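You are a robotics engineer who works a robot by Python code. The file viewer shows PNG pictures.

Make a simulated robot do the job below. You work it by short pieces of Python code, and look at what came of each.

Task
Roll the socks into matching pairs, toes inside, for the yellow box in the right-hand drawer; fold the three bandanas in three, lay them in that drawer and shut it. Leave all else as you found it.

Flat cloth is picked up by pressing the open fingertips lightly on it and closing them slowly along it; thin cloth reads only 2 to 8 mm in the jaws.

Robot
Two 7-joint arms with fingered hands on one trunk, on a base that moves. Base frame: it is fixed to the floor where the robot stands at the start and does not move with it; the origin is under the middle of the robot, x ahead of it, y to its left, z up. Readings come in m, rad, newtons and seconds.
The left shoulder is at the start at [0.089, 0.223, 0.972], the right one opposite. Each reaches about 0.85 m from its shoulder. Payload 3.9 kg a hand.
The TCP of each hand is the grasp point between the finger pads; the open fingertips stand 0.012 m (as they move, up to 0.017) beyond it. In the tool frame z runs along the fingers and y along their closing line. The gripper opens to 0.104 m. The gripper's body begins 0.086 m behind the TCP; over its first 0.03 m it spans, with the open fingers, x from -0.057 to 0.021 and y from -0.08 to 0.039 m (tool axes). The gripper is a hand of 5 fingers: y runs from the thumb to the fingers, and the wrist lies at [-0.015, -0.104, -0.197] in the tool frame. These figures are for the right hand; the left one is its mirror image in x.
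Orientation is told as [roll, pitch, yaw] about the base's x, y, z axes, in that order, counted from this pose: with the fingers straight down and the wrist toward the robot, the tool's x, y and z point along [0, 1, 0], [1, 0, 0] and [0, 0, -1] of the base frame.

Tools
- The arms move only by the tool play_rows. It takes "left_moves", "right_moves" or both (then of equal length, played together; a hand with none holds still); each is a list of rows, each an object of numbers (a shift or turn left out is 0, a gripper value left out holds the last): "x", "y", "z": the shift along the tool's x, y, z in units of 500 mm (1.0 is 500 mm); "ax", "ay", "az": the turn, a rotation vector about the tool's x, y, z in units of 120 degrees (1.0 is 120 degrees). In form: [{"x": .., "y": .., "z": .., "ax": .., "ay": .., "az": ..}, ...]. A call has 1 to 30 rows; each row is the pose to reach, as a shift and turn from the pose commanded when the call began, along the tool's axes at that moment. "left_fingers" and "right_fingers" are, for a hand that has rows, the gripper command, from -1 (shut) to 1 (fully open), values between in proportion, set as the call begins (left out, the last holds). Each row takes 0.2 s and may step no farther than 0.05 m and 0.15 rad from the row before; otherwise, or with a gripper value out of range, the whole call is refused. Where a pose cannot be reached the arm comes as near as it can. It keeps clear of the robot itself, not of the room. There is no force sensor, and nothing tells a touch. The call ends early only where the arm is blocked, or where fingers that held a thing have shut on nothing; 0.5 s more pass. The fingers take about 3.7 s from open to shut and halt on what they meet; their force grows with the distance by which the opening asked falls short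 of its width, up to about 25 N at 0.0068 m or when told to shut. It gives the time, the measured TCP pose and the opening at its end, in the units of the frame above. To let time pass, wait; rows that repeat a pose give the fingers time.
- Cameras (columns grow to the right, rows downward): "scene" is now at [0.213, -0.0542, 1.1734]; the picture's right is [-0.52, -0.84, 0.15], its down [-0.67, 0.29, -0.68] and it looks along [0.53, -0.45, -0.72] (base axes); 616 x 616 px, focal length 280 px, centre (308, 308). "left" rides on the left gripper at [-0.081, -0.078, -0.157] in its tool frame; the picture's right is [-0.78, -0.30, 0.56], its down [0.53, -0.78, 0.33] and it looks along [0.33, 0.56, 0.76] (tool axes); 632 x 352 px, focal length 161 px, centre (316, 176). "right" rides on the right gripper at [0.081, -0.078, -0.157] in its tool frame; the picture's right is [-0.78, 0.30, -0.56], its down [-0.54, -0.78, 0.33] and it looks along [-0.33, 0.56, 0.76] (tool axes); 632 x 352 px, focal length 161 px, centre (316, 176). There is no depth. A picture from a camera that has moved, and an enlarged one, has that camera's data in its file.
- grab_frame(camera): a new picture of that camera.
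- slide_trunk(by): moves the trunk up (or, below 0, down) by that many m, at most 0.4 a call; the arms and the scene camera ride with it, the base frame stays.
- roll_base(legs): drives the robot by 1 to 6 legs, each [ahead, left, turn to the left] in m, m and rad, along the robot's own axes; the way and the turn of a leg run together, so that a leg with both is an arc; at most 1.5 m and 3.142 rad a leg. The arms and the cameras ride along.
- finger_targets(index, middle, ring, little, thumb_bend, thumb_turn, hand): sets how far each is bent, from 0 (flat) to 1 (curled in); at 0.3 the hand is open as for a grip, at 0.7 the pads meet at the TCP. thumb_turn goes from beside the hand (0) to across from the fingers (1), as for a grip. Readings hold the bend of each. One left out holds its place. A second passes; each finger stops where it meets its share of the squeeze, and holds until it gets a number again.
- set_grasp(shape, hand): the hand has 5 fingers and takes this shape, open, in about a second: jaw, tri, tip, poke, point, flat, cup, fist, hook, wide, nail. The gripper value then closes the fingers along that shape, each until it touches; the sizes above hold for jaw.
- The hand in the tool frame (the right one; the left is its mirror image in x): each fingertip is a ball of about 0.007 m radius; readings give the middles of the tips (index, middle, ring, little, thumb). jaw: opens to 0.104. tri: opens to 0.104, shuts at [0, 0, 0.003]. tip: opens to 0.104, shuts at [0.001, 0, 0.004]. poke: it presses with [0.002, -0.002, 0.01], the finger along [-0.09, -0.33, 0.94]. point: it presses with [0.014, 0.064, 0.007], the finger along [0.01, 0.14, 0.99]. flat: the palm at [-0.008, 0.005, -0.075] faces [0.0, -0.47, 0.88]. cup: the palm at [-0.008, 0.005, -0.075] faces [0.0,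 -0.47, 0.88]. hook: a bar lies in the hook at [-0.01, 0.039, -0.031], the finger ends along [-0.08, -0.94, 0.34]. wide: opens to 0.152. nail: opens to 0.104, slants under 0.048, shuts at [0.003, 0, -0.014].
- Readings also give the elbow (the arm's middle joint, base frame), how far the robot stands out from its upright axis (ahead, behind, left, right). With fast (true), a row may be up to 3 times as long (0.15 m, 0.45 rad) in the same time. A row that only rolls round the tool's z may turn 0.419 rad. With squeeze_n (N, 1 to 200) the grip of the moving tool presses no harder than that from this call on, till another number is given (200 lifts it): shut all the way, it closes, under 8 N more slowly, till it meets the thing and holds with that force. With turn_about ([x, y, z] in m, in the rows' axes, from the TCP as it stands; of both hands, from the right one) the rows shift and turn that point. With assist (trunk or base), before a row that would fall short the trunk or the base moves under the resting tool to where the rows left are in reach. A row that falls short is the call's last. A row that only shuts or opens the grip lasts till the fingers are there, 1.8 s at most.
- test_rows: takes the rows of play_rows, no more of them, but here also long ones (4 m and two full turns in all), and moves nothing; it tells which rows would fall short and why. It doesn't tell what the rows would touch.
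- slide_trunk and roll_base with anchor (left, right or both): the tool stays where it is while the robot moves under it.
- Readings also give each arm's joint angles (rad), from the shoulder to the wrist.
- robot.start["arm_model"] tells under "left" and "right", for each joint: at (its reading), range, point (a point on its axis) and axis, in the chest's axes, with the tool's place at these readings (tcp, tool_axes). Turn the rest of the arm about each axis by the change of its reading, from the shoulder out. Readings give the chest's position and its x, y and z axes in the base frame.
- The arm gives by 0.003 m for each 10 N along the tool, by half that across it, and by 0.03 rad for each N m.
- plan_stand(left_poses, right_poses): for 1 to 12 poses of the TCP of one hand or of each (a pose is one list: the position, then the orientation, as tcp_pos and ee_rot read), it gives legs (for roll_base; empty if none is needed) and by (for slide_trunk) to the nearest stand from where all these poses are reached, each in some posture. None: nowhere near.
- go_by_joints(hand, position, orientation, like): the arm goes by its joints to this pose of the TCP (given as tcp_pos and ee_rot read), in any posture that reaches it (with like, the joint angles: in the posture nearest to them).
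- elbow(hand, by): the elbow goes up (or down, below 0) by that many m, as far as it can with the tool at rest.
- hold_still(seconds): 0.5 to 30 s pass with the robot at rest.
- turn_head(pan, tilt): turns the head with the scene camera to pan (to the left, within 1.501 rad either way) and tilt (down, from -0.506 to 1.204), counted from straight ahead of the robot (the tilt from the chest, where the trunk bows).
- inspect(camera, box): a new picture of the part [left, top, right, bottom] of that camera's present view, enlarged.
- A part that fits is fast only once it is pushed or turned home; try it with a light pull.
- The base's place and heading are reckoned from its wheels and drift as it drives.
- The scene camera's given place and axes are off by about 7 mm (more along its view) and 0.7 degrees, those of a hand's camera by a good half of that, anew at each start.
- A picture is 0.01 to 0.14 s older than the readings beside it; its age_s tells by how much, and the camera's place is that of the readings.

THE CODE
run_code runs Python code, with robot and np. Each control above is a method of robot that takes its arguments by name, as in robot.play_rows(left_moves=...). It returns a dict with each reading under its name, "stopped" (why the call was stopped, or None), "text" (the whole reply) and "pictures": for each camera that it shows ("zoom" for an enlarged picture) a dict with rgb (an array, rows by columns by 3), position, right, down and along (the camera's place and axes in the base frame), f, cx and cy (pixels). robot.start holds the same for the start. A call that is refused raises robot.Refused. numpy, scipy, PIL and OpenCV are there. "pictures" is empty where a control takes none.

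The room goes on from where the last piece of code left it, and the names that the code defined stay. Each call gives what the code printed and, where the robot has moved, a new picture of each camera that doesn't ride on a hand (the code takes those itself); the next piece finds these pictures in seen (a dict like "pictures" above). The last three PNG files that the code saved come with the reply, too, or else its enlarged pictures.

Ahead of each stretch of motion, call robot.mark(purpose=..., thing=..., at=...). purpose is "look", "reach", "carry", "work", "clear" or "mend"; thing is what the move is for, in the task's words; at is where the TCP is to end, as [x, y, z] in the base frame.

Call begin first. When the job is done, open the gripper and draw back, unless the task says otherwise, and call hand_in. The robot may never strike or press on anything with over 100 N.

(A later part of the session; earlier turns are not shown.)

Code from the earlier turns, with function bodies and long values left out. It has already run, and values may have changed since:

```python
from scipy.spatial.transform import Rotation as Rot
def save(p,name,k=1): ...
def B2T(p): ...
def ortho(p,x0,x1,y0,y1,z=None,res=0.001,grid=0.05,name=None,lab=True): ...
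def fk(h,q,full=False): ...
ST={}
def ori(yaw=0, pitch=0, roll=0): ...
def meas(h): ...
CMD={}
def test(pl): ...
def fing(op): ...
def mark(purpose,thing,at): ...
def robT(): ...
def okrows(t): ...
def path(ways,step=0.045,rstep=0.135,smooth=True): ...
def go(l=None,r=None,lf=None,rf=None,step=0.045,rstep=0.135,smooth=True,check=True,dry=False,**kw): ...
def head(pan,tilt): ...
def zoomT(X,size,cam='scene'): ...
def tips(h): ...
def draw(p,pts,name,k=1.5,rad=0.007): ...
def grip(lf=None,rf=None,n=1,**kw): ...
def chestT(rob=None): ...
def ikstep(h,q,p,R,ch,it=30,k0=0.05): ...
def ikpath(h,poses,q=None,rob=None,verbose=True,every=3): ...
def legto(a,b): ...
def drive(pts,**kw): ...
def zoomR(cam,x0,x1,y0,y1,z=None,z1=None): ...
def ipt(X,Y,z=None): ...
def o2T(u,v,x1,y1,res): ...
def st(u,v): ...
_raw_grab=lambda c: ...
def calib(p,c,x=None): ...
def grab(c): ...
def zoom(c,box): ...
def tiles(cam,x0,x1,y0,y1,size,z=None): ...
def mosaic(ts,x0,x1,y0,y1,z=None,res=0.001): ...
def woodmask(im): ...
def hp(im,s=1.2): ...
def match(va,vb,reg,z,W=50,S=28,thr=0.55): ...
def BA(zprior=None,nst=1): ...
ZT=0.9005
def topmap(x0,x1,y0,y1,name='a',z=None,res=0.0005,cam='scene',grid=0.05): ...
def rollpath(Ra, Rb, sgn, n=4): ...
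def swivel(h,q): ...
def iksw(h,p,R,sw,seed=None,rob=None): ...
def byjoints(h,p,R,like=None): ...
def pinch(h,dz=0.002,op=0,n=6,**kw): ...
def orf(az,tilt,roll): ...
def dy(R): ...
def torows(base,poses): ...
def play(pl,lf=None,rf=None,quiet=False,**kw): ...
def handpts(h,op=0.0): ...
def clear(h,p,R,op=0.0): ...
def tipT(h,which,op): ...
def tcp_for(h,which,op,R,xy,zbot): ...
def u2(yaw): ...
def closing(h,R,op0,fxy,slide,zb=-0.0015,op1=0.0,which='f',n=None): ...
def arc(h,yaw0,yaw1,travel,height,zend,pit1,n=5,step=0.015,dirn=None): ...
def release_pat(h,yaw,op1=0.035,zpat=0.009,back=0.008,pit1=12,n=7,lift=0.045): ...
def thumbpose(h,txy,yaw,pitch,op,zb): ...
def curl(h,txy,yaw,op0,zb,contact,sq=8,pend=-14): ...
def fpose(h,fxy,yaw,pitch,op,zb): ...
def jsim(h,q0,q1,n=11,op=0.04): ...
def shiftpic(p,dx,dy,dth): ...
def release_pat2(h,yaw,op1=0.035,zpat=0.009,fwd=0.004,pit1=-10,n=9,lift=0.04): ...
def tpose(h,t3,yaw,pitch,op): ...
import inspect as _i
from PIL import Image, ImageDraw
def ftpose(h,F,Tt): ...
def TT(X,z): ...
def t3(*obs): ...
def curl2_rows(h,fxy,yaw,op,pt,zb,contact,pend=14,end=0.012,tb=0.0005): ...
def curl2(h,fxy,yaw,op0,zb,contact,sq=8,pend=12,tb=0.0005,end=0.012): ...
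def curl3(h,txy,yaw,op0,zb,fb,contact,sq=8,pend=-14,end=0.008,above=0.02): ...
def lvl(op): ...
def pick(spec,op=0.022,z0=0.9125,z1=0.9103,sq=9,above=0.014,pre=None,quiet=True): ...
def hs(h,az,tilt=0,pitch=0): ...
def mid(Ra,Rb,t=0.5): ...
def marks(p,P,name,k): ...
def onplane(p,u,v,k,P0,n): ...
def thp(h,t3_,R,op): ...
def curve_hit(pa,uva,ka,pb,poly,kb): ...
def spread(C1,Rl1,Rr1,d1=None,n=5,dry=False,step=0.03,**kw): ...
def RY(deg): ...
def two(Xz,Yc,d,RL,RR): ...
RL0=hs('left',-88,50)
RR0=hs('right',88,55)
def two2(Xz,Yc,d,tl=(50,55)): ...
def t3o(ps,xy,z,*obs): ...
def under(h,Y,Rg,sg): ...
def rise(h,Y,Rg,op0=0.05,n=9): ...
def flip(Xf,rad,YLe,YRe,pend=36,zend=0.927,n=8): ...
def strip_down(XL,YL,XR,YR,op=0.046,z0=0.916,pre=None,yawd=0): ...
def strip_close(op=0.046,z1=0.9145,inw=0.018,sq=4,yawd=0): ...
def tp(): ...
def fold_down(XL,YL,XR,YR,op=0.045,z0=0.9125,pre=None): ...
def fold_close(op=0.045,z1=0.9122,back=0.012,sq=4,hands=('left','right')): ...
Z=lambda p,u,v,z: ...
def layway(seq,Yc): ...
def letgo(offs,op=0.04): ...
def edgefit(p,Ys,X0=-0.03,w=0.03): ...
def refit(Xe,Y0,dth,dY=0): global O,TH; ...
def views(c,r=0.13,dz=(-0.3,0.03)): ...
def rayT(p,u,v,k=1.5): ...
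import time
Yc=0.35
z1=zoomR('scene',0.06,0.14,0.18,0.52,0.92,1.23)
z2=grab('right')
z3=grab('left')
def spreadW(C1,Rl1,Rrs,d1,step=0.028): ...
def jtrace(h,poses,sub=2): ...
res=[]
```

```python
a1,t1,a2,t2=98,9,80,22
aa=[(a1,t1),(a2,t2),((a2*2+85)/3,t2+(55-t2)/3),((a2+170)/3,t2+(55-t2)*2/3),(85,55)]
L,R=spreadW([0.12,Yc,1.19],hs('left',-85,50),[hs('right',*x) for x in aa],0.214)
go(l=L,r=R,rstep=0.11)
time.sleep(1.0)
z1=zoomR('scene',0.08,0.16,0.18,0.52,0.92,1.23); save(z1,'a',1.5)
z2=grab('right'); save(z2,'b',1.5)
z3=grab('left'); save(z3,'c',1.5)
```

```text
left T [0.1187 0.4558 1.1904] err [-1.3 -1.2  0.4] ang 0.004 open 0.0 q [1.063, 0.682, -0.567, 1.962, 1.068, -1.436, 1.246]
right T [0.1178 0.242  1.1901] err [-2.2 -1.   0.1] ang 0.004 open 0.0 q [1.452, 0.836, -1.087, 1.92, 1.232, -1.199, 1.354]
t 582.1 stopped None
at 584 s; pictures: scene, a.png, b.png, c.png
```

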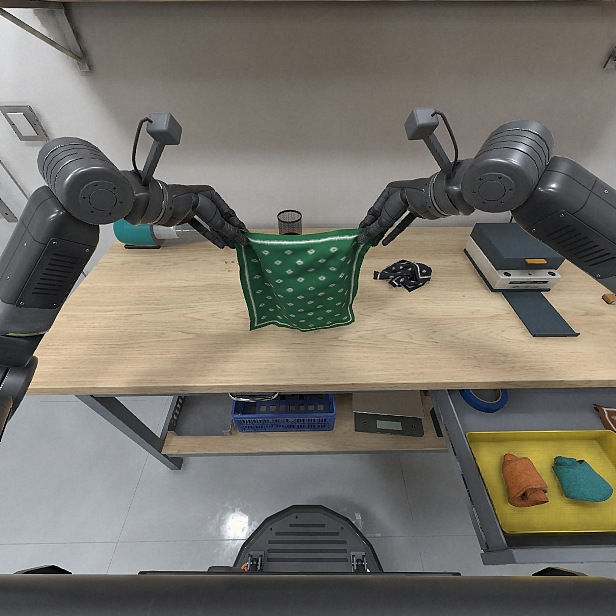

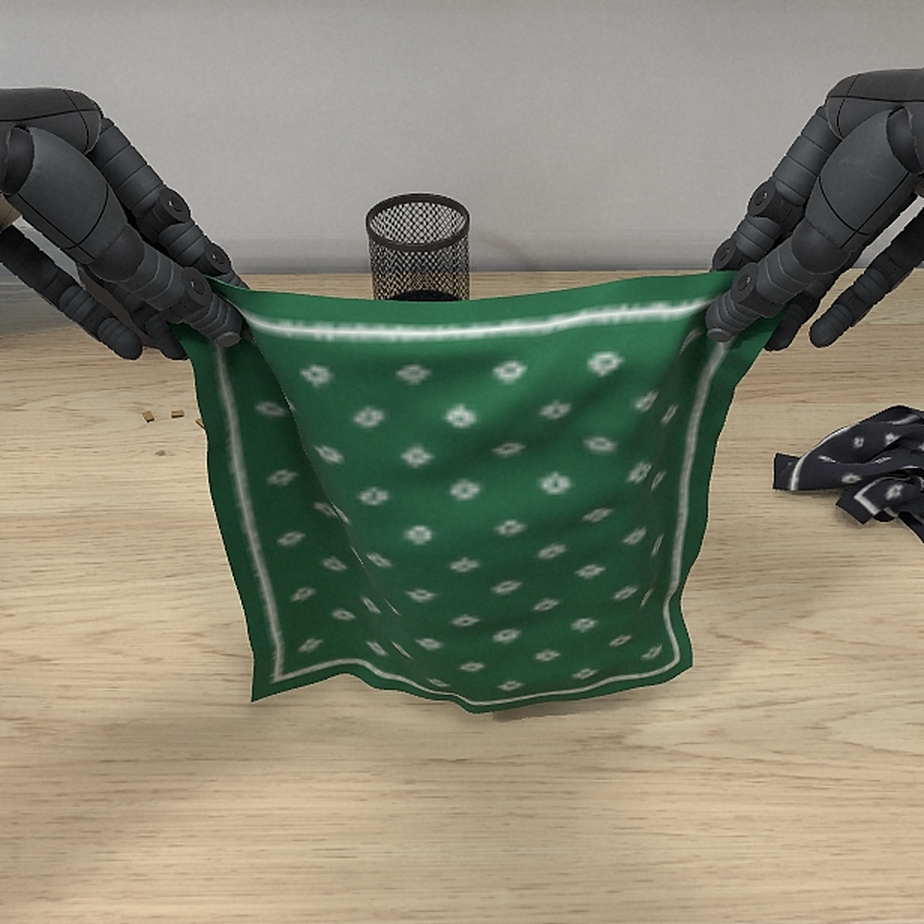

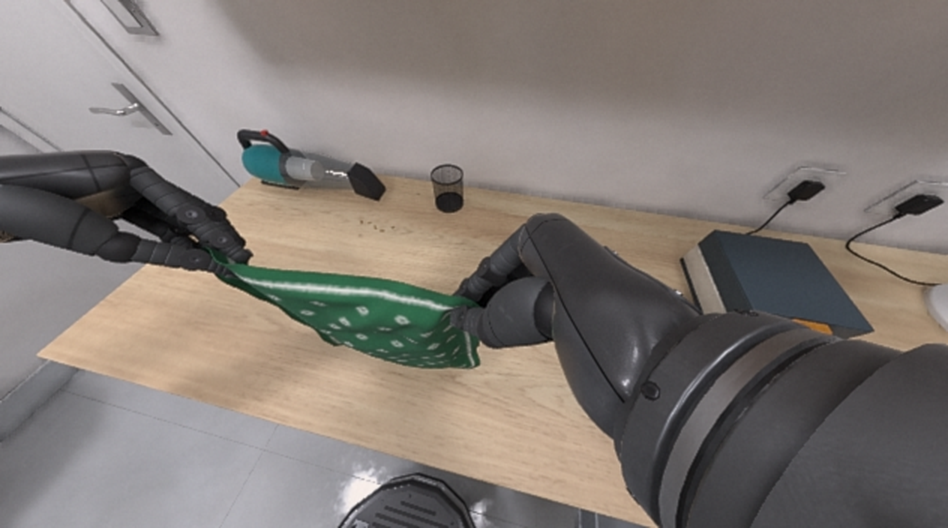

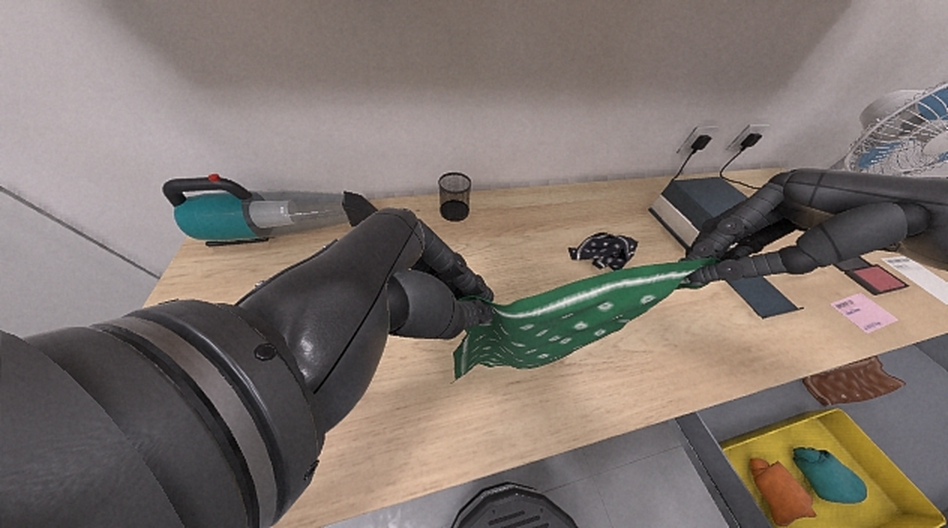

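```python
dW=0.221
seqD=[(0.05,1.185,0),(-0.02,1.175,3),(-0.05,1.16,5),(-0.05,1.09,4),(-0.015,1.078,5),(0.05,1.068,8),(0.12,1.035,12),(0.165,0.988,15)]
L,R=two(seqD,Yc,dW,RL0,RR0)
pl=path({'left':L,'right':R},step=0.022)
for h in pl: print(h); ikpath(h,pl[h],every=5)
print(go(l=L,r=R,step=0.022,dry=True))
```

```text
left
0 [0.099 0.459 1.189] [ 1.05  0.72 -0.57  2.03  1.1  -1.44  1.27] err 0.000 0.000 elbow [-0.14  0.78  1.13] d 0.37
5 [-0.008  0.46   1.178] [ 1.    0.94 -0.55  2.37  1.24 -1.42  1.5 ] err 0.000 0.000 elbow [-0.19  0.83  1.15] d 0.27
10 [-0.05  0.46  1.1 ] [ 0.74  1.09 -0.62  2.48  1.06 -1.22  1.57] err 0.024 0.059 elbow [-0.25  0.86  1.14] d 0.24
15 [0.043 0.46  1.069] [ 0.82  0.93 -0.73  2.18  1.09 -1.18  1.35] err 0.000 0.000 elbow [-0.21  0.83  1.11] d 0.33
20 [0.137 0.46  1.021] [ 0.91  0.74 -0.82  1.72  1.17 -1.14  1.09] err 0.000 0.000 elbow [-0.16  0.78  1.1 ] d 0.44
22 [0.165 0.46  0.988] [ 0.92  0.66 -0.85  1.55  1.19 -1.1   0.99] err 0.000 0.000 elbow [-0.15  0.76  1.09] d 0.48
right
0 [0.099 0.241 1.189] [ 1.44  0.87 -1.08  1.98  1.25 -1.2   1.37] err 0.000 0.000 elbow [-0.16 -0.11  1.23] d 0.38
5 [-0.008  0.24   1.178] [ 1.44  1.05 -1.05  2.33  1.32 -1.24  1.54] err 0.000 0.000 elbow [-0.21 -0.15  1.23] d 0.29
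10 [-0.05  0.24  1.1 ] [ 1.25  1.15 -1.15  2.48  1.09 -1.12  1.65] err 0.013 0.029 elbow [-0.24 -0.17  1.21] d 0.24
15 [0.043 0.24  1.069] [ 1.24  0.99 -1.2   2.15  1.15 -1.05  1.43] err 0.000 0.000 elbow [-0.2  -0.14  1.19] d 0.34
20 [0.137 0.24  1.021] [ 1.23  0.78 -1.25  1.68  1.29 -0.99  1.15] err 0.000 0.000 elbow [-0.15 -0.09  1.17] d 0.45
22 [0.165 0.24  0.988] [ 1.2   0.7  -1.26  1.51  1.33 -0.96  1.04] err 0.000 0.000 elbow [-0.14 -0.07  1.16] d 0.49
23 rows: ['left hand would fall short: row 9, 10, 11 (row 9: joint 4 at its end (1 is at the shoulder); short by 0.01 m and 0.0 rad; another posture of the arm reaches the last pose; with assist the robot looks for a place from which the rows are in reach)']
False
at 584 s; pictures: scene
```

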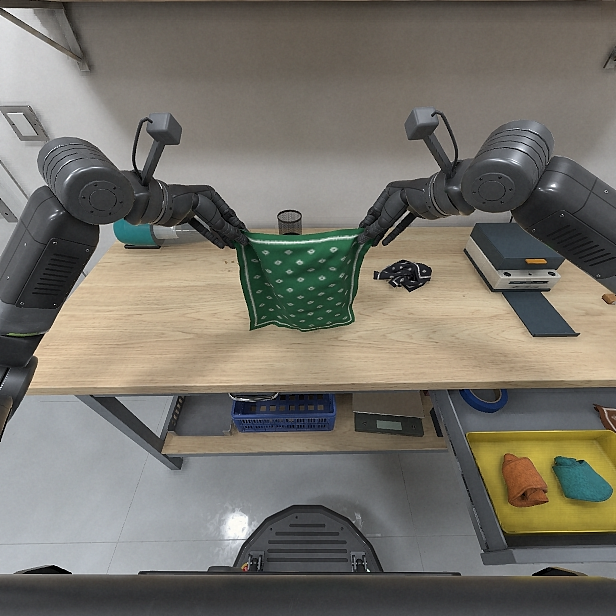

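```python
seqD=[(0.05,1.185,2),(-0.02,1.175,8),(-0.05,1.155,13),(-0.05,1.09,14),(-0.015,1.078,13),(0.05,1.068,12),(0.12,1.035,13),(0.165,0.988,15)]
L,R=two(seqD,Yc,dW,RL0,RR0)
mark('work','green bandana',L[-1][0])
go(l=L,r=R,step=0.022)
z1=zoomR('scene',-0.03,0.2,0.17,0.53,0.85,1.0); save(z1,'a',1.5)
ortho(z1,-0.06,0.22,0.17,0.53,z=ZT,res=0.0005,name='b',grid=0.02)
z3=grab('left'); save(z3,'c',1.5)
```

```text
left T [0.1633 0.4597 0.9883] err [-1.7 -0.8  0.3] ang 0.005 open 0.0 q [0.822, 0.593, -0.67, 1.569, 1.1, -1.204, 0.939]
right T [0.1627 0.2385 0.9881] err [-2.3 -1.   0.1] ang 0.007 open 0.0 q [1.187, 0.707, -1.23, 1.531, 1.312, -0.974, 1.04]
t 589.0 stopped None
at 590 s; pictures: scene, a.png, b.png, c.png
```

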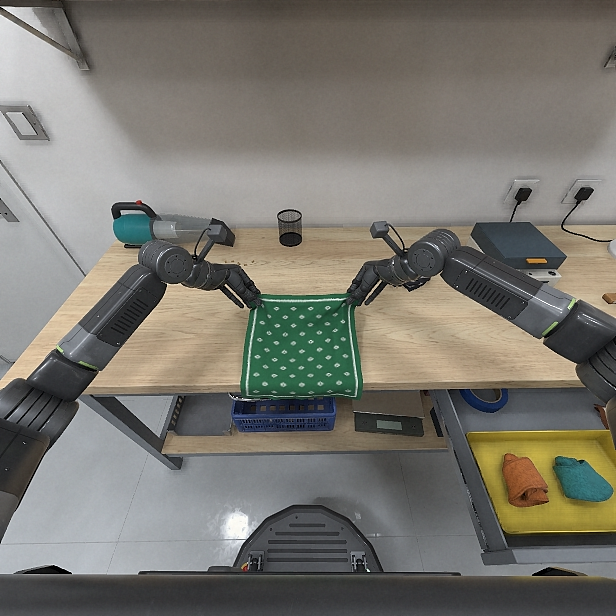

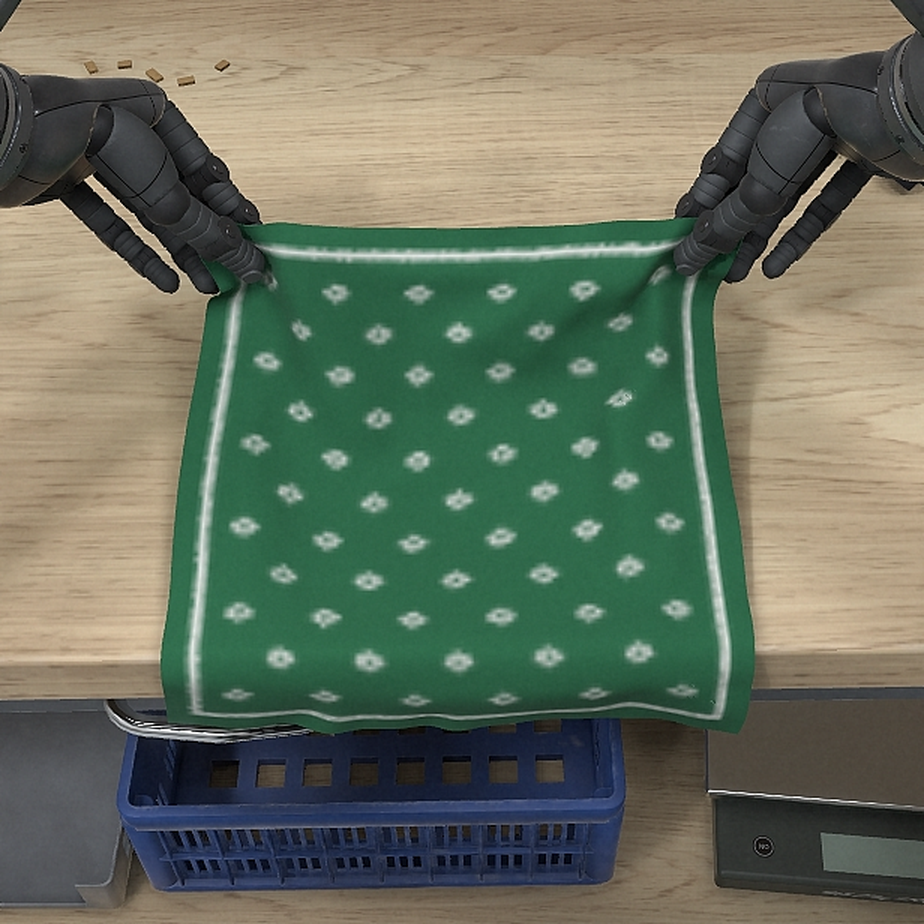

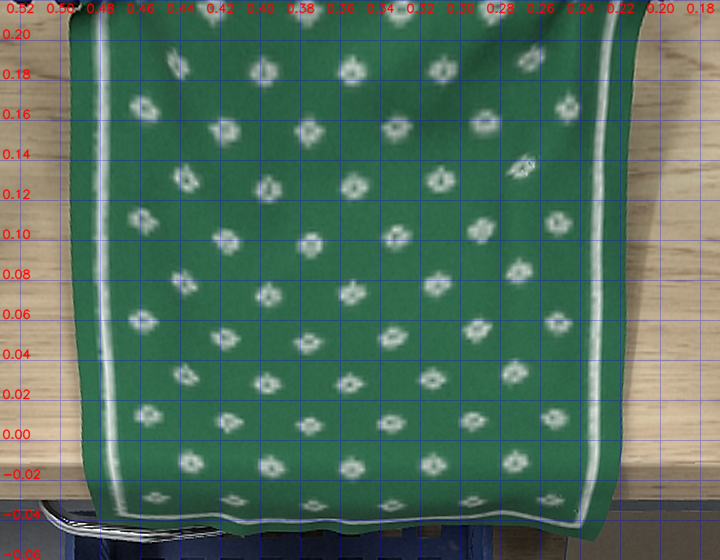

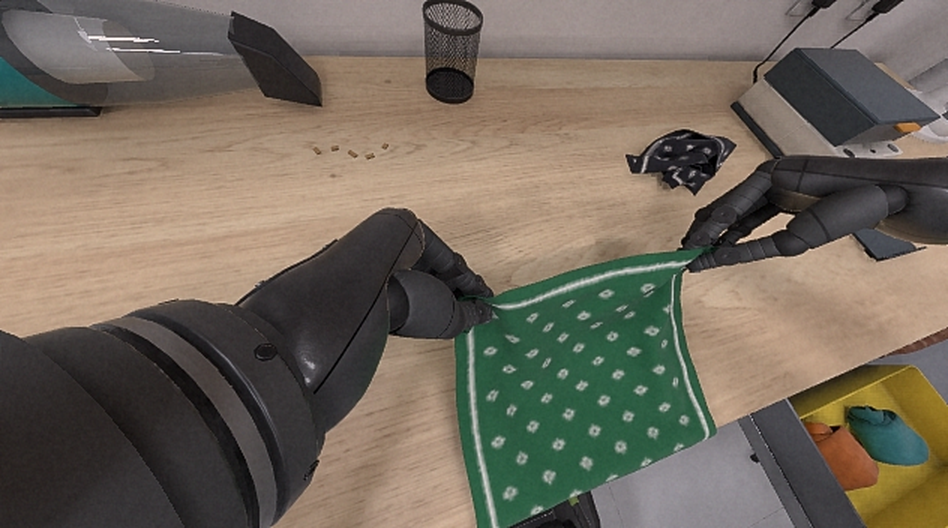

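```python
L,R=two2([(0.177,0.985,14,0),(0.166,0.980,0,0.1),(0.137,0.975,-18,0.4),(0.102,0.958,-32,0.8),(0.081,0.940,-40,1),(0.073,0.930,-42,1)],Yc,dW)
mark('work','green bandana',L[-1][0])
go(l=L,r=R,step=0.015,rstep=0.12)
z1=zoomR('scene',-0.03,0.2,0.17,0.53,0.85,0.95); save(z1,'a',1.5)
z2=zoomR('right',0.0,0.16,0.19,0.5,0.9,0.94); save(z2,'b',1.5)
z3=zoomR('left',0.0,0.16,0.2,0.51,0.9,0.94); save(z3,'c',1.5)
```

```text
left T [0.0717 0.4594 0.9304] err [-1.3 -1.1  0.4] ang 0.001 open 0.0 q [-0.072, 0.468, -0.435, 2.063, -0.347, -0.436, 1.065]
right T [0.072  0.238  0.9303] err [-1.  -1.5  0.3] ang 0.004 open 0.0 q [0.3, 0.791, -0.962, 2.04, -0.735, -0.665, 1.81]
t 593.2 stopped None
at 593 s; pictures: scene, a.png, b.png, c.png
```

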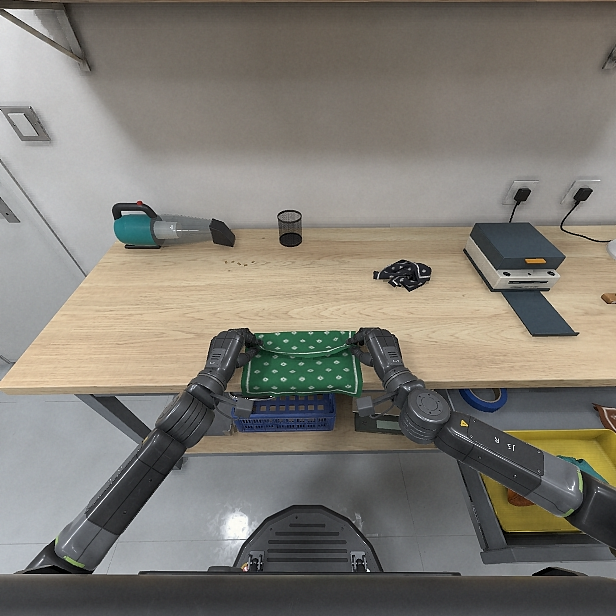

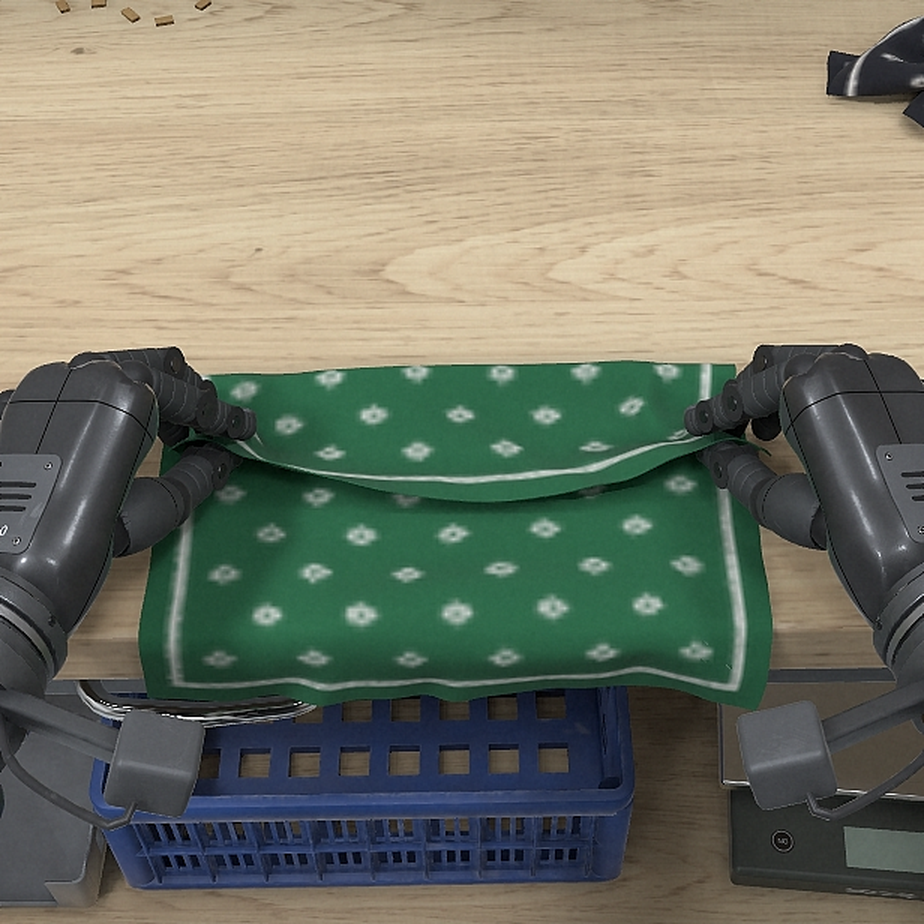

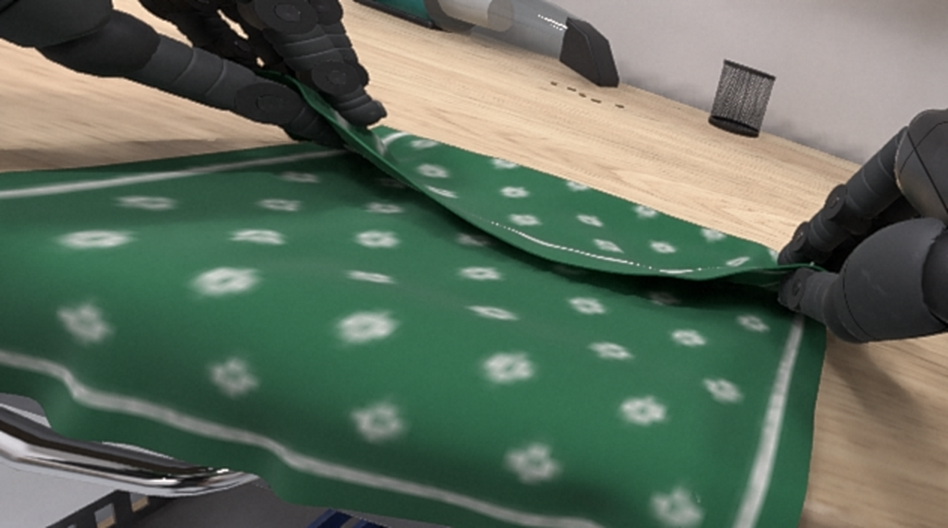

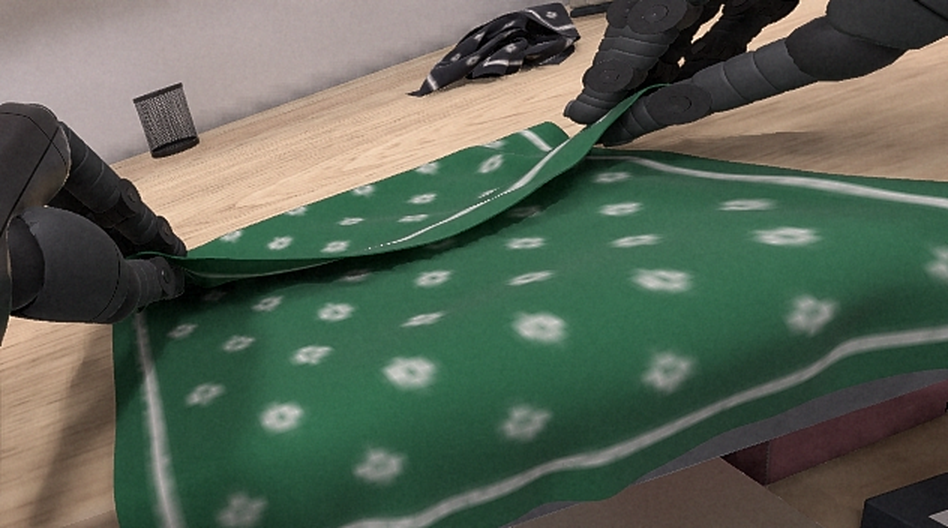

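```python
print('far fold',[Z(z1,u,v,0.912) for u,v in((230,375),(400,363),(620,361),(735,365))],'hem',Z(z1,480,502,0.91),'row2',Z(z1,457,613,0.903))
offs=[(-.001,.001,.001),(-.003,.003,.002),(-.007,.008,.003),(-.012,.018,.004),(-.018,.032,.007),(-.026,.048,.016),(-.04,.06,.03)]
def relrows(offs,dp=0):
    return {h:[(CMD[h][0]+np.array([o[0],sg*o[1],o[2]]),RY(dp*(i+1))@CMD[h][1]) for i,o in enumerate(offs)] for h,sg in(('left',1),('right',-1))}
pl=relrows(offs); mark('clear','green bandana',pl['left'][-1][0])
play(pl,lf=0.024,rf=0.024)
z1=zoomR('scene',-0.03,0.2,0.17,0.53,0.85,0.95); save(z1,'a',1.5)
ortho(z1,-0.06,0.18,0.17,0.53,z=ZT+0.006,res=0.0005,name='d',grid=0.02)
z2=zoomR('right',-0.03,0.14,0.19,0.4,0.85,0.92); save(z2,'b',1.5)
z3=zoomR('left',-0.03,0.14,0.3,0.51,0.85,0.92); save(z3,'c',1.5)
import shutil; Image.open('a.png').save('a.png')
```

```text
far fold [array([0.121, 0.462, 0.912]), array([0.127, 0.381, 0.912]), array([0.126, 0.275, 0.912]), array([0.123, 0.219, 0.912])] hem [0.048 0.343 0.91 ] row2 [-0.003  0.354  0.903]
left T [0.0311 0.5195 0.9608] err [-1.9 -1.   0.8] ang 0.001 open 0.0224 q [-0.248, 0.677, -0.278, 2.243, -0.278, -0.415, 1.154]
right T [0.0314 0.1775 0.96  ] err [-1.6 -2.  -0. ] ang 0.004 open 0.0232 q [0.147, 1.044, -0.834, 2.22, -0.77, -0.637, 1.946]
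t 596.0 stopped None
at 596 s; pictures: scene, b.png, c.png, a.png
```

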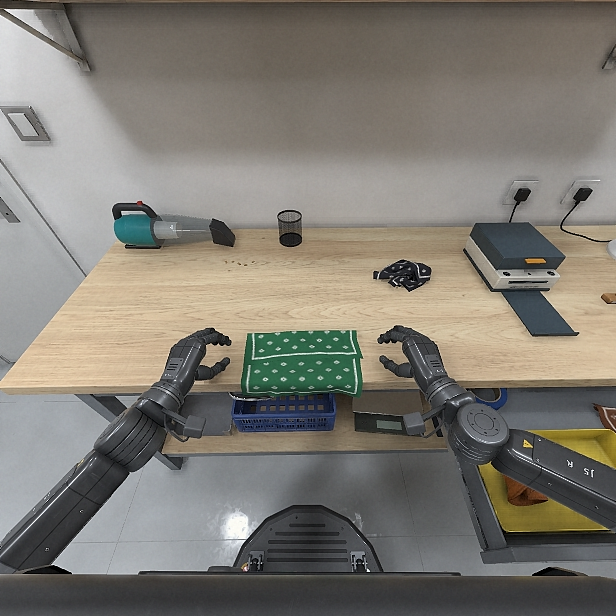

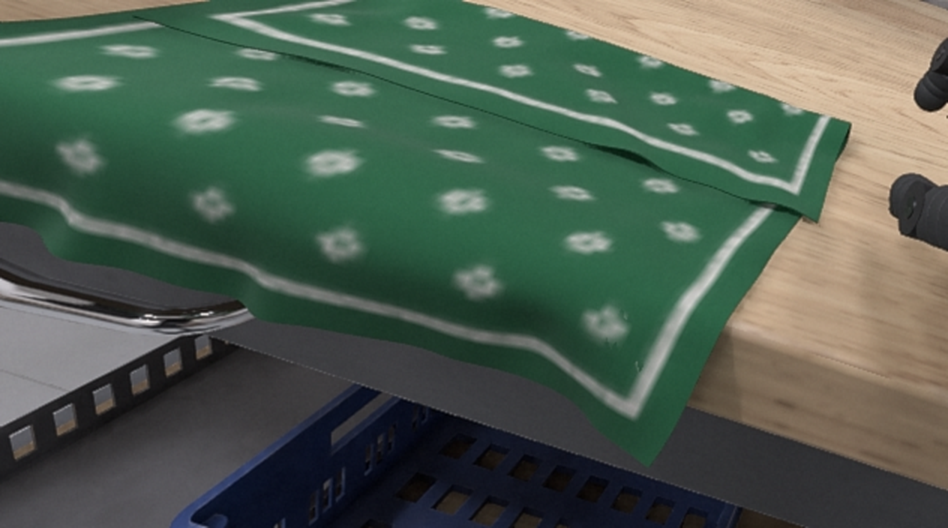

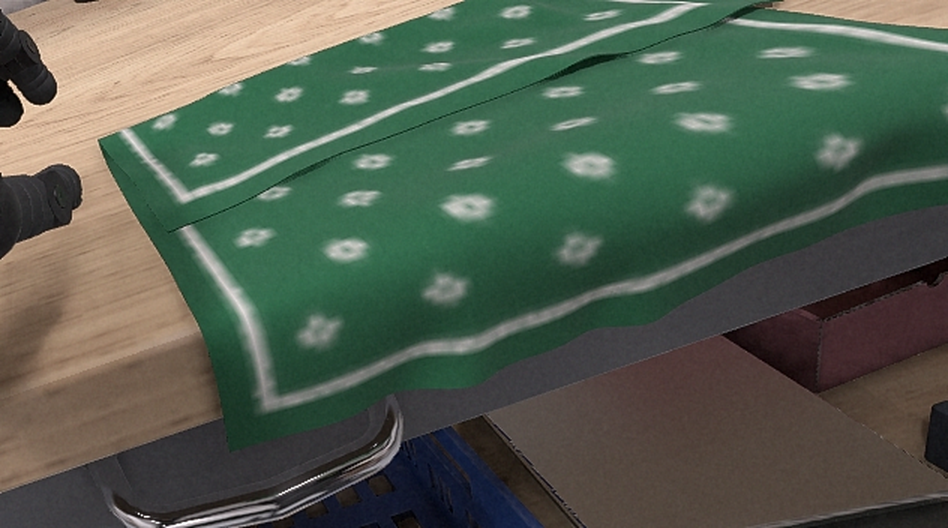

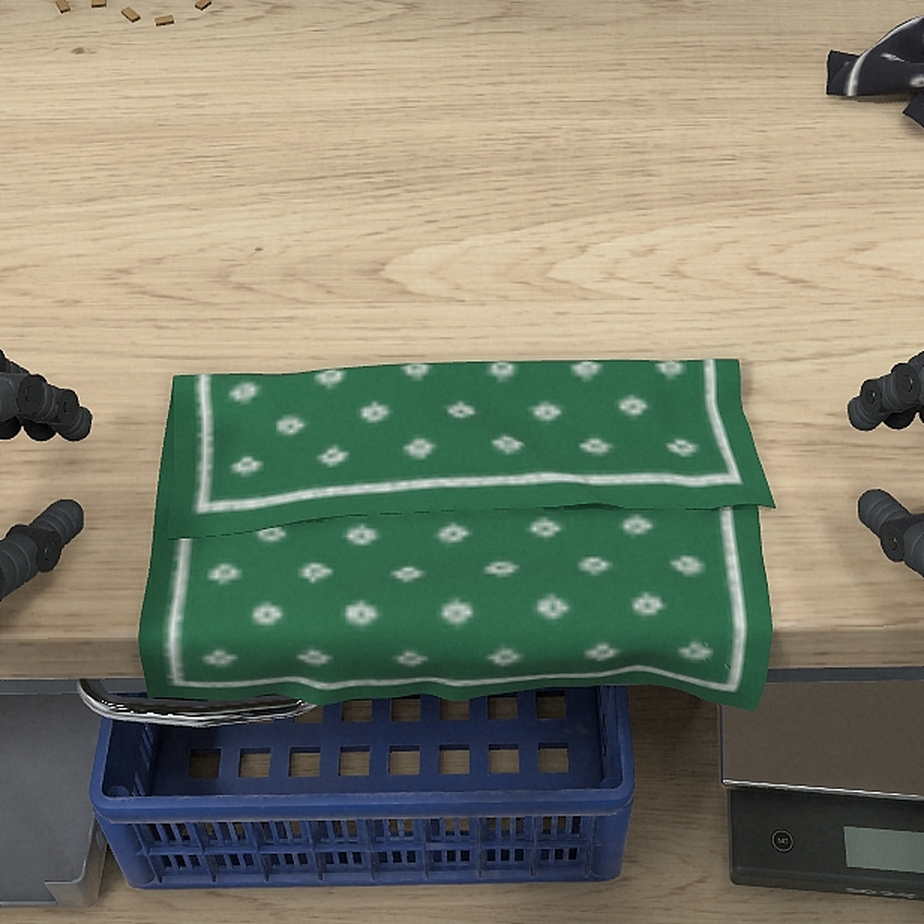

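```python
print('hem',[Z(z1,u,v,0.904) for u,v in((168,539),(330,520),(480,508),(620,505),(775,507))])
print('fold',[Z(z1,u,v,0.911) for u,v in((173,376),(330,368),(480,362),(620,360),(739,359))])
cR,e=t3((z1,757,712,1.5),(z2,650,466,1.5)); print('right corner',cR,e,t3((z1,733,687,1.5),(z2,633,413,1.5)))
cL,e=t3((z1,150,698,1.5),(z3,228,450,1.5)); print('left corner',cL,e,t3((z1,176,684,1.5),(z3,268,405,1.5)))
print('sides at edge',Z(z1,140,630,0.902),Z(z1,773,625,0.902))
XE=-0.012; op=0.05
for yl,yr in((-35,35),(-40,30),(-30,30)):
    RgL=ori(yl,-70); RgR=ori(yr,-70)
    L=under('left',0.468,RgL,1); R=under('right',0.238,RgR,-1)
    pl=path({'left':L,'right':R})
    for h in pl:
        Q,err,el=jtrace(h,pl[h]+rise(h,0.468 if h=='left' else 0.238,RgL if h=='left' else RgR)); print(yl,yr,h,Q[-10].round(2),Q[-1].round(2),round(err,3),el[:,2].min().round(2),el[-10].round(2))
    go(l=L,r=R,dry=True)
```

```text
hem [array([0.035, 0.482, 0.904]), array([0.043, 0.41 , 0.904]), array([0.049, 0.343, 0.904]), array([0.049, 0.28 , 0.904]), array([0.047, 0.21 , 0.904])]
fold [array([0.121, 0.49 , 0.911]), array([0.125, 0.415, 0.911]), array([0.127, 0.342, 0.911]), array([0.127, 0.274, 0.911]), array([0.127, 0.217, 0.911])]
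right corner [-0.0316  0.2247  0.8646] [0.0002 0.0002] (array([-0.0247,  0.2354,  0.8731]), array([0.0007, 0.0007]))
left corner [-0.014   0.4914  0.8528] [0.0008 0.0008] (array([-0.0176,  0.4762,  0.8712]), array([0.0001, 0.0001]))
sides at edge [-0.009  0.488  0.902] [-0.011  0.22   0.902]
-35 35 left [-0.39  0.2  -0.09  1.78 -0.6   0.68  0.78] [-0.42  0.24 -0.09  1.85 -0.58  0.63  0.8 ] 0.0 0.94 [-0.48  0.64  0.94]
-35 35 right [ 0.37  0.88 -1.44  1.76 -1.98 -1.    2.63] [ 0.53  0.93 -1.64  1.84 -1.86 -1.08  2.56] 0.0 1.04 [-0.3  -0.11  1.04]
10 rows: ['every row is in reach']
-40 30 left [-0.35  0.29 -0.12  1.75 -0.57  0.71  0.82] [-0.38  0.32 -0.12  1.82 -0.56  0.67  0.84] 0.0 0.94 [-0.46  0.67  0.94]
-40 30 right [ 0.21  0.84 -1.25  1.79 -1.98 -0.95  2.55] [ 0.33  0.9  -1.41  1.86 -1.88 -1.02  2.48] 0.0 1.02 [-0.33 -0.1   1.02]
10 rows: ['every row is in reach']
-30 30 left [-0.42  0.12 -0.06  1.8  -0.62  0.65  0.73] [-0.45  0.16 -0.06  1.88 -0.6   0.6   0.74] 0.0 0.94 [-0.49  0.61  0.94]
-30 30 right [ 0.21  0.84 -1.26  1.79 -1.98 -0.95  2.54] [ 0.33  0.9  -1.41  1.86 -1.88 -1.02  2.48] 0.0 1.02 [-0.33 -0.1   1.02]
10 rows: ['every row is in reach']
at 596 s; pictures: scene
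```

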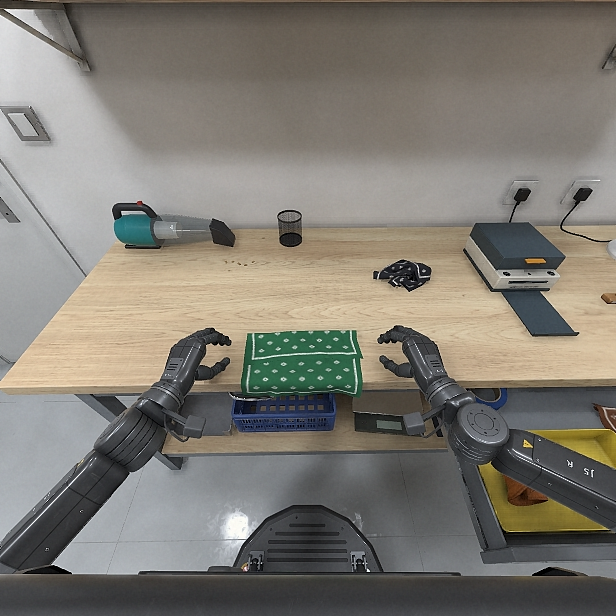

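```python
y2=zoomR('right',-0.04,0.0,0.42,0.51,0.84,0.91); save(y2,'a',1.5)
y3=zoomR('left',-0.04,0.0,0.43,0.51,0.84,0.91); save(y3,'b',1.5)
y1=zoomR('scene',-0.04,0.0,0.42,0.51,0.84,0.91); save(y1,'c',1.5)
p=grab('scene'); print('drawer wall',Z(p,655,600,0.85),Z(p,722,828,0.85))
```

```text
drawer wall [-0.032  0.047  0.85 ] [-0.294  0.061  0.85 ]
at 596 s; pictures: a.png, b.png, c.png
```

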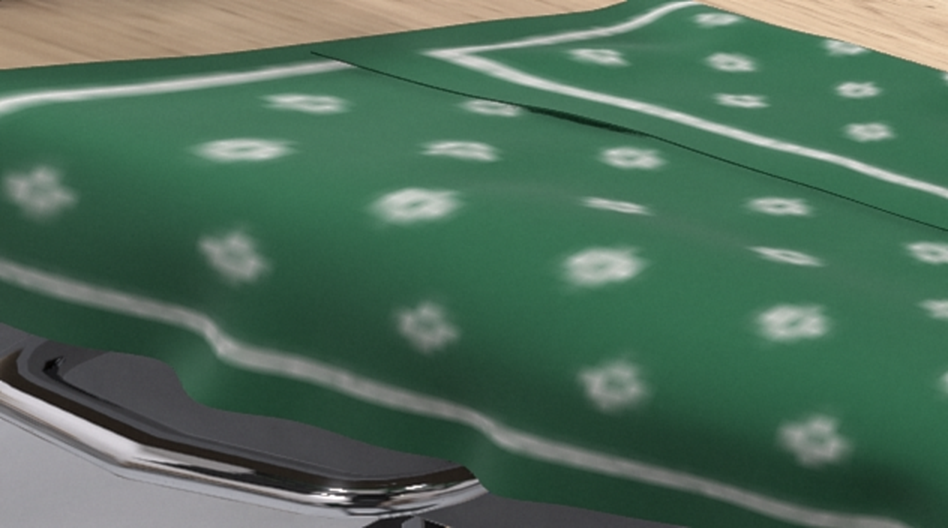

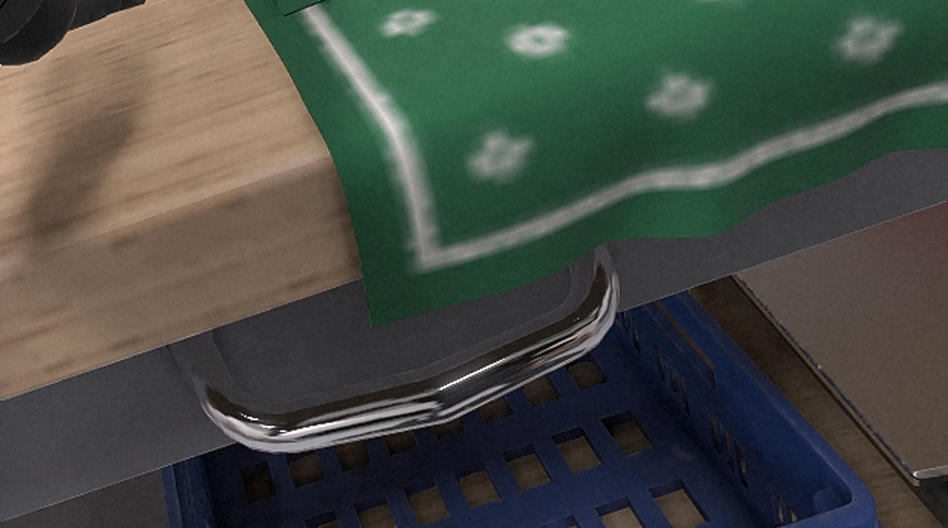

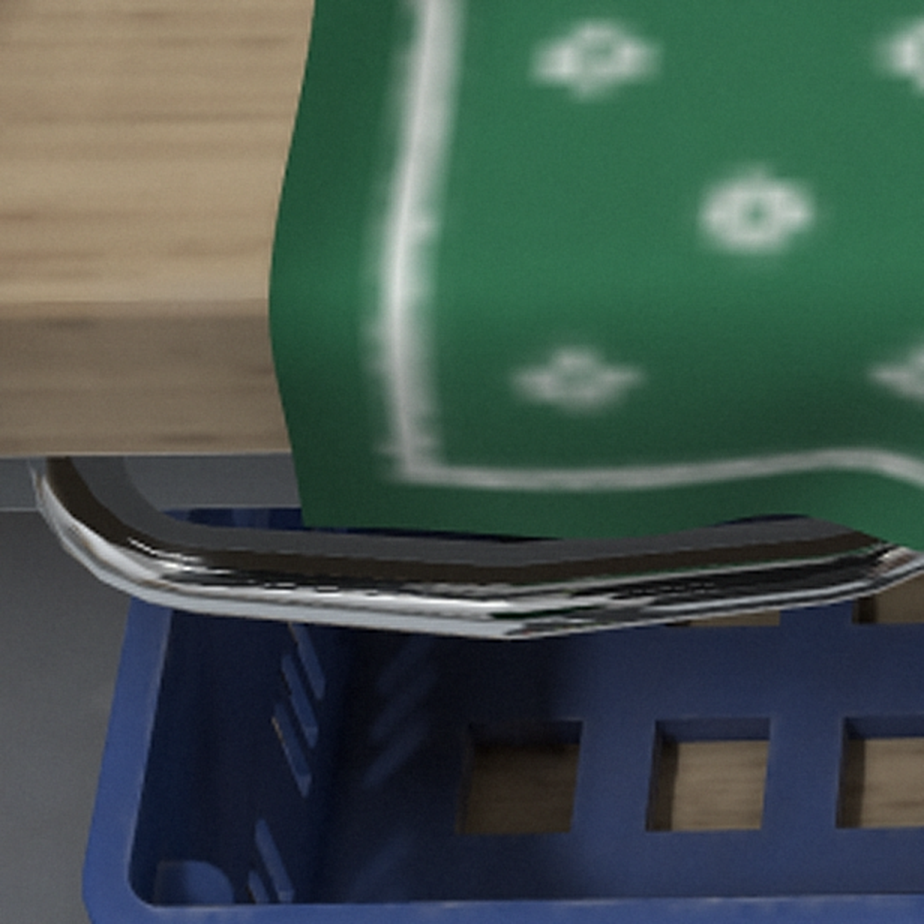

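```python
print(t3((y1,302,526,1.5),(y3,371,326,1.5)),t3((y1,412,472,1.5),(y3,428,262,1.5)),t3((y1,575,380,1.5),(y3,498,155,1.5)))
for uv in((420,532),(560,540),(700,530)): print(curve_hit(y1,uv,1.5,y3,[(371,326),(450,305),(550,272),(620,240),(700,236)],1.5))
w=zoomR('scene',-0.32,0.0,-0.03,0.09,0.75,0.86); save(w,'a',1.5)
def under2(h,Y,Rg,sg,zlow,xin,lat=0.03,op=0.066):
    R0=CMD[h][1]; Rm=mid(R0,Rg,0.55)
    return [(thp(h,[XE-0.036,Y+sg*(lat+0.012),0.93],Rm,0.045),Rm,0.03),
            (thp(h,[XE-0.042,Y+sg*lat,0.872],Rg,op),Rg,0.025),(thp(h,[XE-0.030,Y+sg*lat*0.5,zlow],Rg,op),Rg,0.015),(thp(h,[xin,Y,zlow],Rg,op),Rg,0.01)]
def rise2(h,Y,Rg,zlow,xin,op0=0.066):
    rows=[]; n=int(np.ceil(op0/0.0056))+1
    for i in range(1,n+1):
        o=max(0.0,op0-0.0056*i); z=min(0.899,zlow+(0.899-zlow)*(op0-o)/(op0-0.008))
        x=np.interp(z,[0.851,0.862],[xin,XE-0.0098]); rows.append((thp(h,[x,Y,z],Rg,o),Rg))
    return rows
RgL=ori(-30,-70); RgR=ori(20,-70)
YL,YR=0.470,0.242
L=under2('left',YL,RgL,1,0.841,-0.009); R=under2('right',YR,RgR,-1,0.848,XE-0.0098,lat=0.015)
pl=path({'left':L,'right':R}); rs={'left':rise2('left',YL,RgL,0.841,-0.009),'right':rise2('right',YR,RgR,0.848,XE-0.0098)}
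C0=dict(CMD); CMD.update({h:rs[h][-1] for h in rs}); FL,FR=flip(0.043,0.068,0.466,0.24); pf=path({'left':FL,'right':FR},rstep=0.13); CMD.update(C0)
for h in pl:
    seqq=pl[h]+rs[h]+pf[h]; Q,err,el=jtrace(h,seqq); print(h,err,np.abs(np.diff(Q,axis=0)).max())
    for i in range(0,len(seqq),4):
        pp,RR_=seqq[i]; wr=pp+RR_@np.array([-0.015*(1 if h=='right' else -1),-0.104,-0.197]); print(i,Q[i+1].round(2),'wrist',wr.round(3),'elbow',el[i].round(2))
    print(Q[-1].round(2))
    print([ (r[0]+r[1]@tipT(h,'f',max(0,0.066-0.0056*(i+1)))).round(3)[[0,2]].tolist() for i,r in enumerate(rs[h])])
```

```text
(array([-0.0152,  0.4918,  0.8549]), array([0.0001, 0.0001])) (array([-0.017 ,  0.4761,  0.8704]), array([0.0003, 0.0003])) (array([-0.0161,  0.455 ,  0.8906]), array([0.0001, 0.0001]))
(array([-0.0171,  0.4775,  0.8564]), np.float64(0.1))
(array([-0.0209,  0.4601,  0.8615]), np.float64(0.3))
(array([-0.019 ,  0.4443,  0.8598]), np.float64(0.1))
left 4.4465934705097045e-07 0.29043041882604487
0 [-0.37  0.61 -0.21  2.26 -0.39 -0.28  1.14] wrist [-0.19   0.613  1.004] elbow [-0.45  0.76  0.99]
4 [-0.55  0.19  0.01  1.98 -0.61  0.59  0.83] wrist [-0.23   0.619  0.895] elbow [-0.53  0.64  0.96]
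8 [-0.44  0.12 -0.03  1.78 -0.61  0.7   0.72] wrist [-0.209  0.598  0.85 ] elbow [-0.5   0.62  0.94]
12 [-0.37  0.12 -0.06  1.75 -0.61  0.65  0.72] wrist [-0.184  0.588  0.853] elbow [-0.47  0.62  0.93]
16 [-0.43  0.14 -0.06  1.82 -0.6   0.63  0.72] wrist [-0.2    0.59   0.865] elbow [-0.49  0.62  0.94]
20 [-0.44  0.16 -0.07  1.87 -0.59  0.6   0.73] wrist [-0.203  0.592  0.877] elbow [-0.5   0.63  0.94]
24 [-0.45  0.17 -0.07  1.88 -0.58  0.6   0.73] wrist [-0.206  0.593  0.877] elbow [-0.5   0.63  0.94]
28 [-0.22  0.71 -0.46  2.31 -0.37 -0.47  1.06] wrist [-0.19   0.576  1.017] elbow [-0.41  0.78  0.99]
32 [ 0.39  0.76 -0.65  2.27  0.4  -1.16  0.96] wrist [-0.098  0.557  1.121] elbow [-0.26  0.79  1.02]
36 [ 0.77  0.58 -0.73  1.82  0.84 -1.52  0.92] wrist [0.033 0.54  1.16 ] elbow [-0.17  0.74  1.05]
[ 0.98  0.45 -0.88  1.35  1.08 -1.63  0.87]
[[0.015, 0.917], [0.012, 0.918], [0.004, 0.918], [-0.002, 0.918], [-0.004, 0.919], [-0.006, 0.919], [-0.007, 0.919], [-0.009, 0.92], [-0.011, 0.92], [-0.012, 0.92], [-0.014, 0.917], [-0.015, 0.913], [-0.015, 0.913]]
right 4.3867023165151205e-07 0.31205210674904404
0 [ 0.04  1.01 -0.83  2.25 -0.97 -0.68  1.97] wrist [-0.192  0.102  1.004] elbow [-0.37 -0.14  1.06]
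4 [-0.09  0.81 -0.98  1.99 -1.9  -0.9   2.29] wrist [-0.247  0.139  0.895] elbow [-0.4  -0.1   1.01]
8 [ 0.02  0.74 -1.09  1.82 -1.95 -0.97  2.35] wrist [-0.229  0.151  0.857] elbow [-0.37 -0.08  0.99]
12 [ 0.08  0.73 -1.13  1.81 -1.9  -0.97  2.34] wrist [-0.215  0.156  0.859] elbow [-0.36 -0.08  0.99]
16 [ 0.1   0.76 -1.15  1.85 -1.87 -0.98  2.3 ] wrist [-0.218  0.155  0.868] elbow [-0.36 -0.08  1.  ]
20 [ 0.11  0.78 -1.17  1.89 -1.84 -0.99  2.27] wrist [-0.222  0.153  0.878] elbow [-0.35 -0.09  1.  ]
24 [ 0.12  0.79 -1.2   1.89 -1.83 -1.01  2.27] wrist [-0.224  0.152  0.877] elbow [-0.35 -0.09  1.  ]
28 [ 0.23  0.88 -1.06  2.32 -0.73 -0.91  1.56] wrist [-0.202  0.162  1.02 ] elbow [-0.33 -0.11  1.03]
32 [ 0.68  0.81 -1.01  2.26  0.3  -1.21  1.25] wrist [-0.105  0.17   1.125] elbow [-0.23 -0.1   1.07]
36 [ 0.95  0.63 -1.    1.79  0.92 -1.42  1.05] wrist [0.031 0.175 1.162] elbow [-0.16 -0.05  1.09]
[ 1.08  0.45 -1.06  1.3   1.2  -1.54  0.89]
[[0.004, 0.924], [0.003, 0.923], [0.001, 0.923], [-0.001, 0.923], [-0.003, 0.922], [-0.005, 0.922], [-0.006, 0.922], [-0.008, 0.921], [-0.01, 0.921], [-0.012, 0.921], [-0.014, 0.917], [-0.015, 0.913], [-0.015, 0.913]]
at 596 s; pictures: a.png
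```

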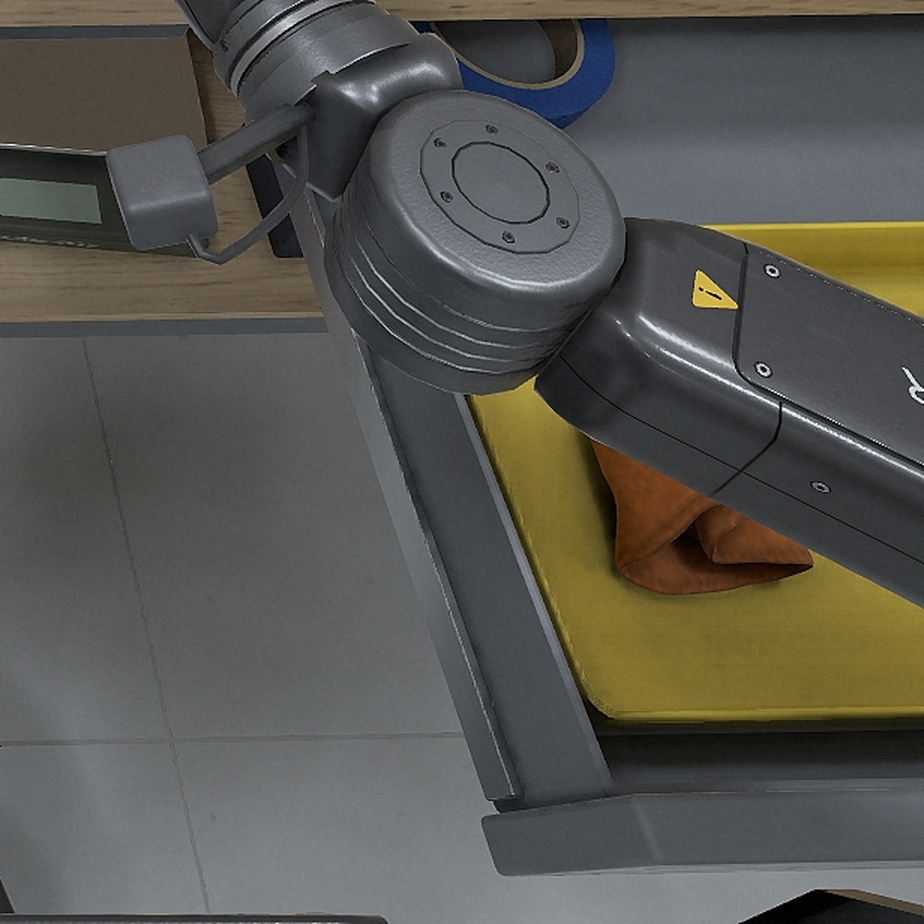

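```python
print(Z(w,605,780,0.85),Z(w,470,395,0.85))
RgL=ori(-30,-70); RgR=ori(15,-70)
YL,YR=0.470,0.243
L=under2('left',YL,RgL,1,0.843,-0.0105); R=under2('right',YR,RgR,-1,0.849,XE-0.0095,lat=0.012)
mark('reach','green bandana',L[-1][0])
go(l=L,r=R,lf=0.066,rf=0.066); tp(); print(B2T(np.array(ST['right_elbow'])))
z1=zoomR('scene',-0.06,0.1,0.17,0.53,0.84,0.95); save(z1,'a',1.5)
z2=zoomR('right',-0.04,0.02,0.21,0.29,0.84,0.93); save(z2,'b',1.5)
z3=zoomR('left',-0.04,0.02,0.42,0.50,0.84,0.93); save(z3,'c',1.5)
```

```text
[-0.285  0.017  0.85 ] [-0.167  0.011  0.85 ]
left T [-0.0022  0.4636  0.8818] err [-1.3 -0.8 -0.5] ang 0.002 open 0.066 q [-0.365, 0.202, -0.134, 1.742, -0.44, 0.62, 0.595]
right T [-0.0122  0.2437  0.8881] err [-1.4 -2.2 -0.2] ang 0.004 open 0.067 q [-0.012, 0.656, -1.023, 1.805, -1.92, -0.96, 2.26]
t 599.4 stopped None
left [[0.01, 0.4496, 0.9189], [0.0182, 0.4643, 0.9187], [0.0243, 0.4793, 0.9192], [-0.0114, 0.4684, 0.8416]] 0.066
right [[0.0036, 0.2544, 0.9241], [0.0074, 0.2381, 0.9241], [0.0088, 0.2196, 0.9265], [-0.023, 0.2408, 0.8484]] 0.067
[-0.3785 -0.0587  0.975 ]
at 599 s; pictures: scene, a.png, b.png, c.png
```

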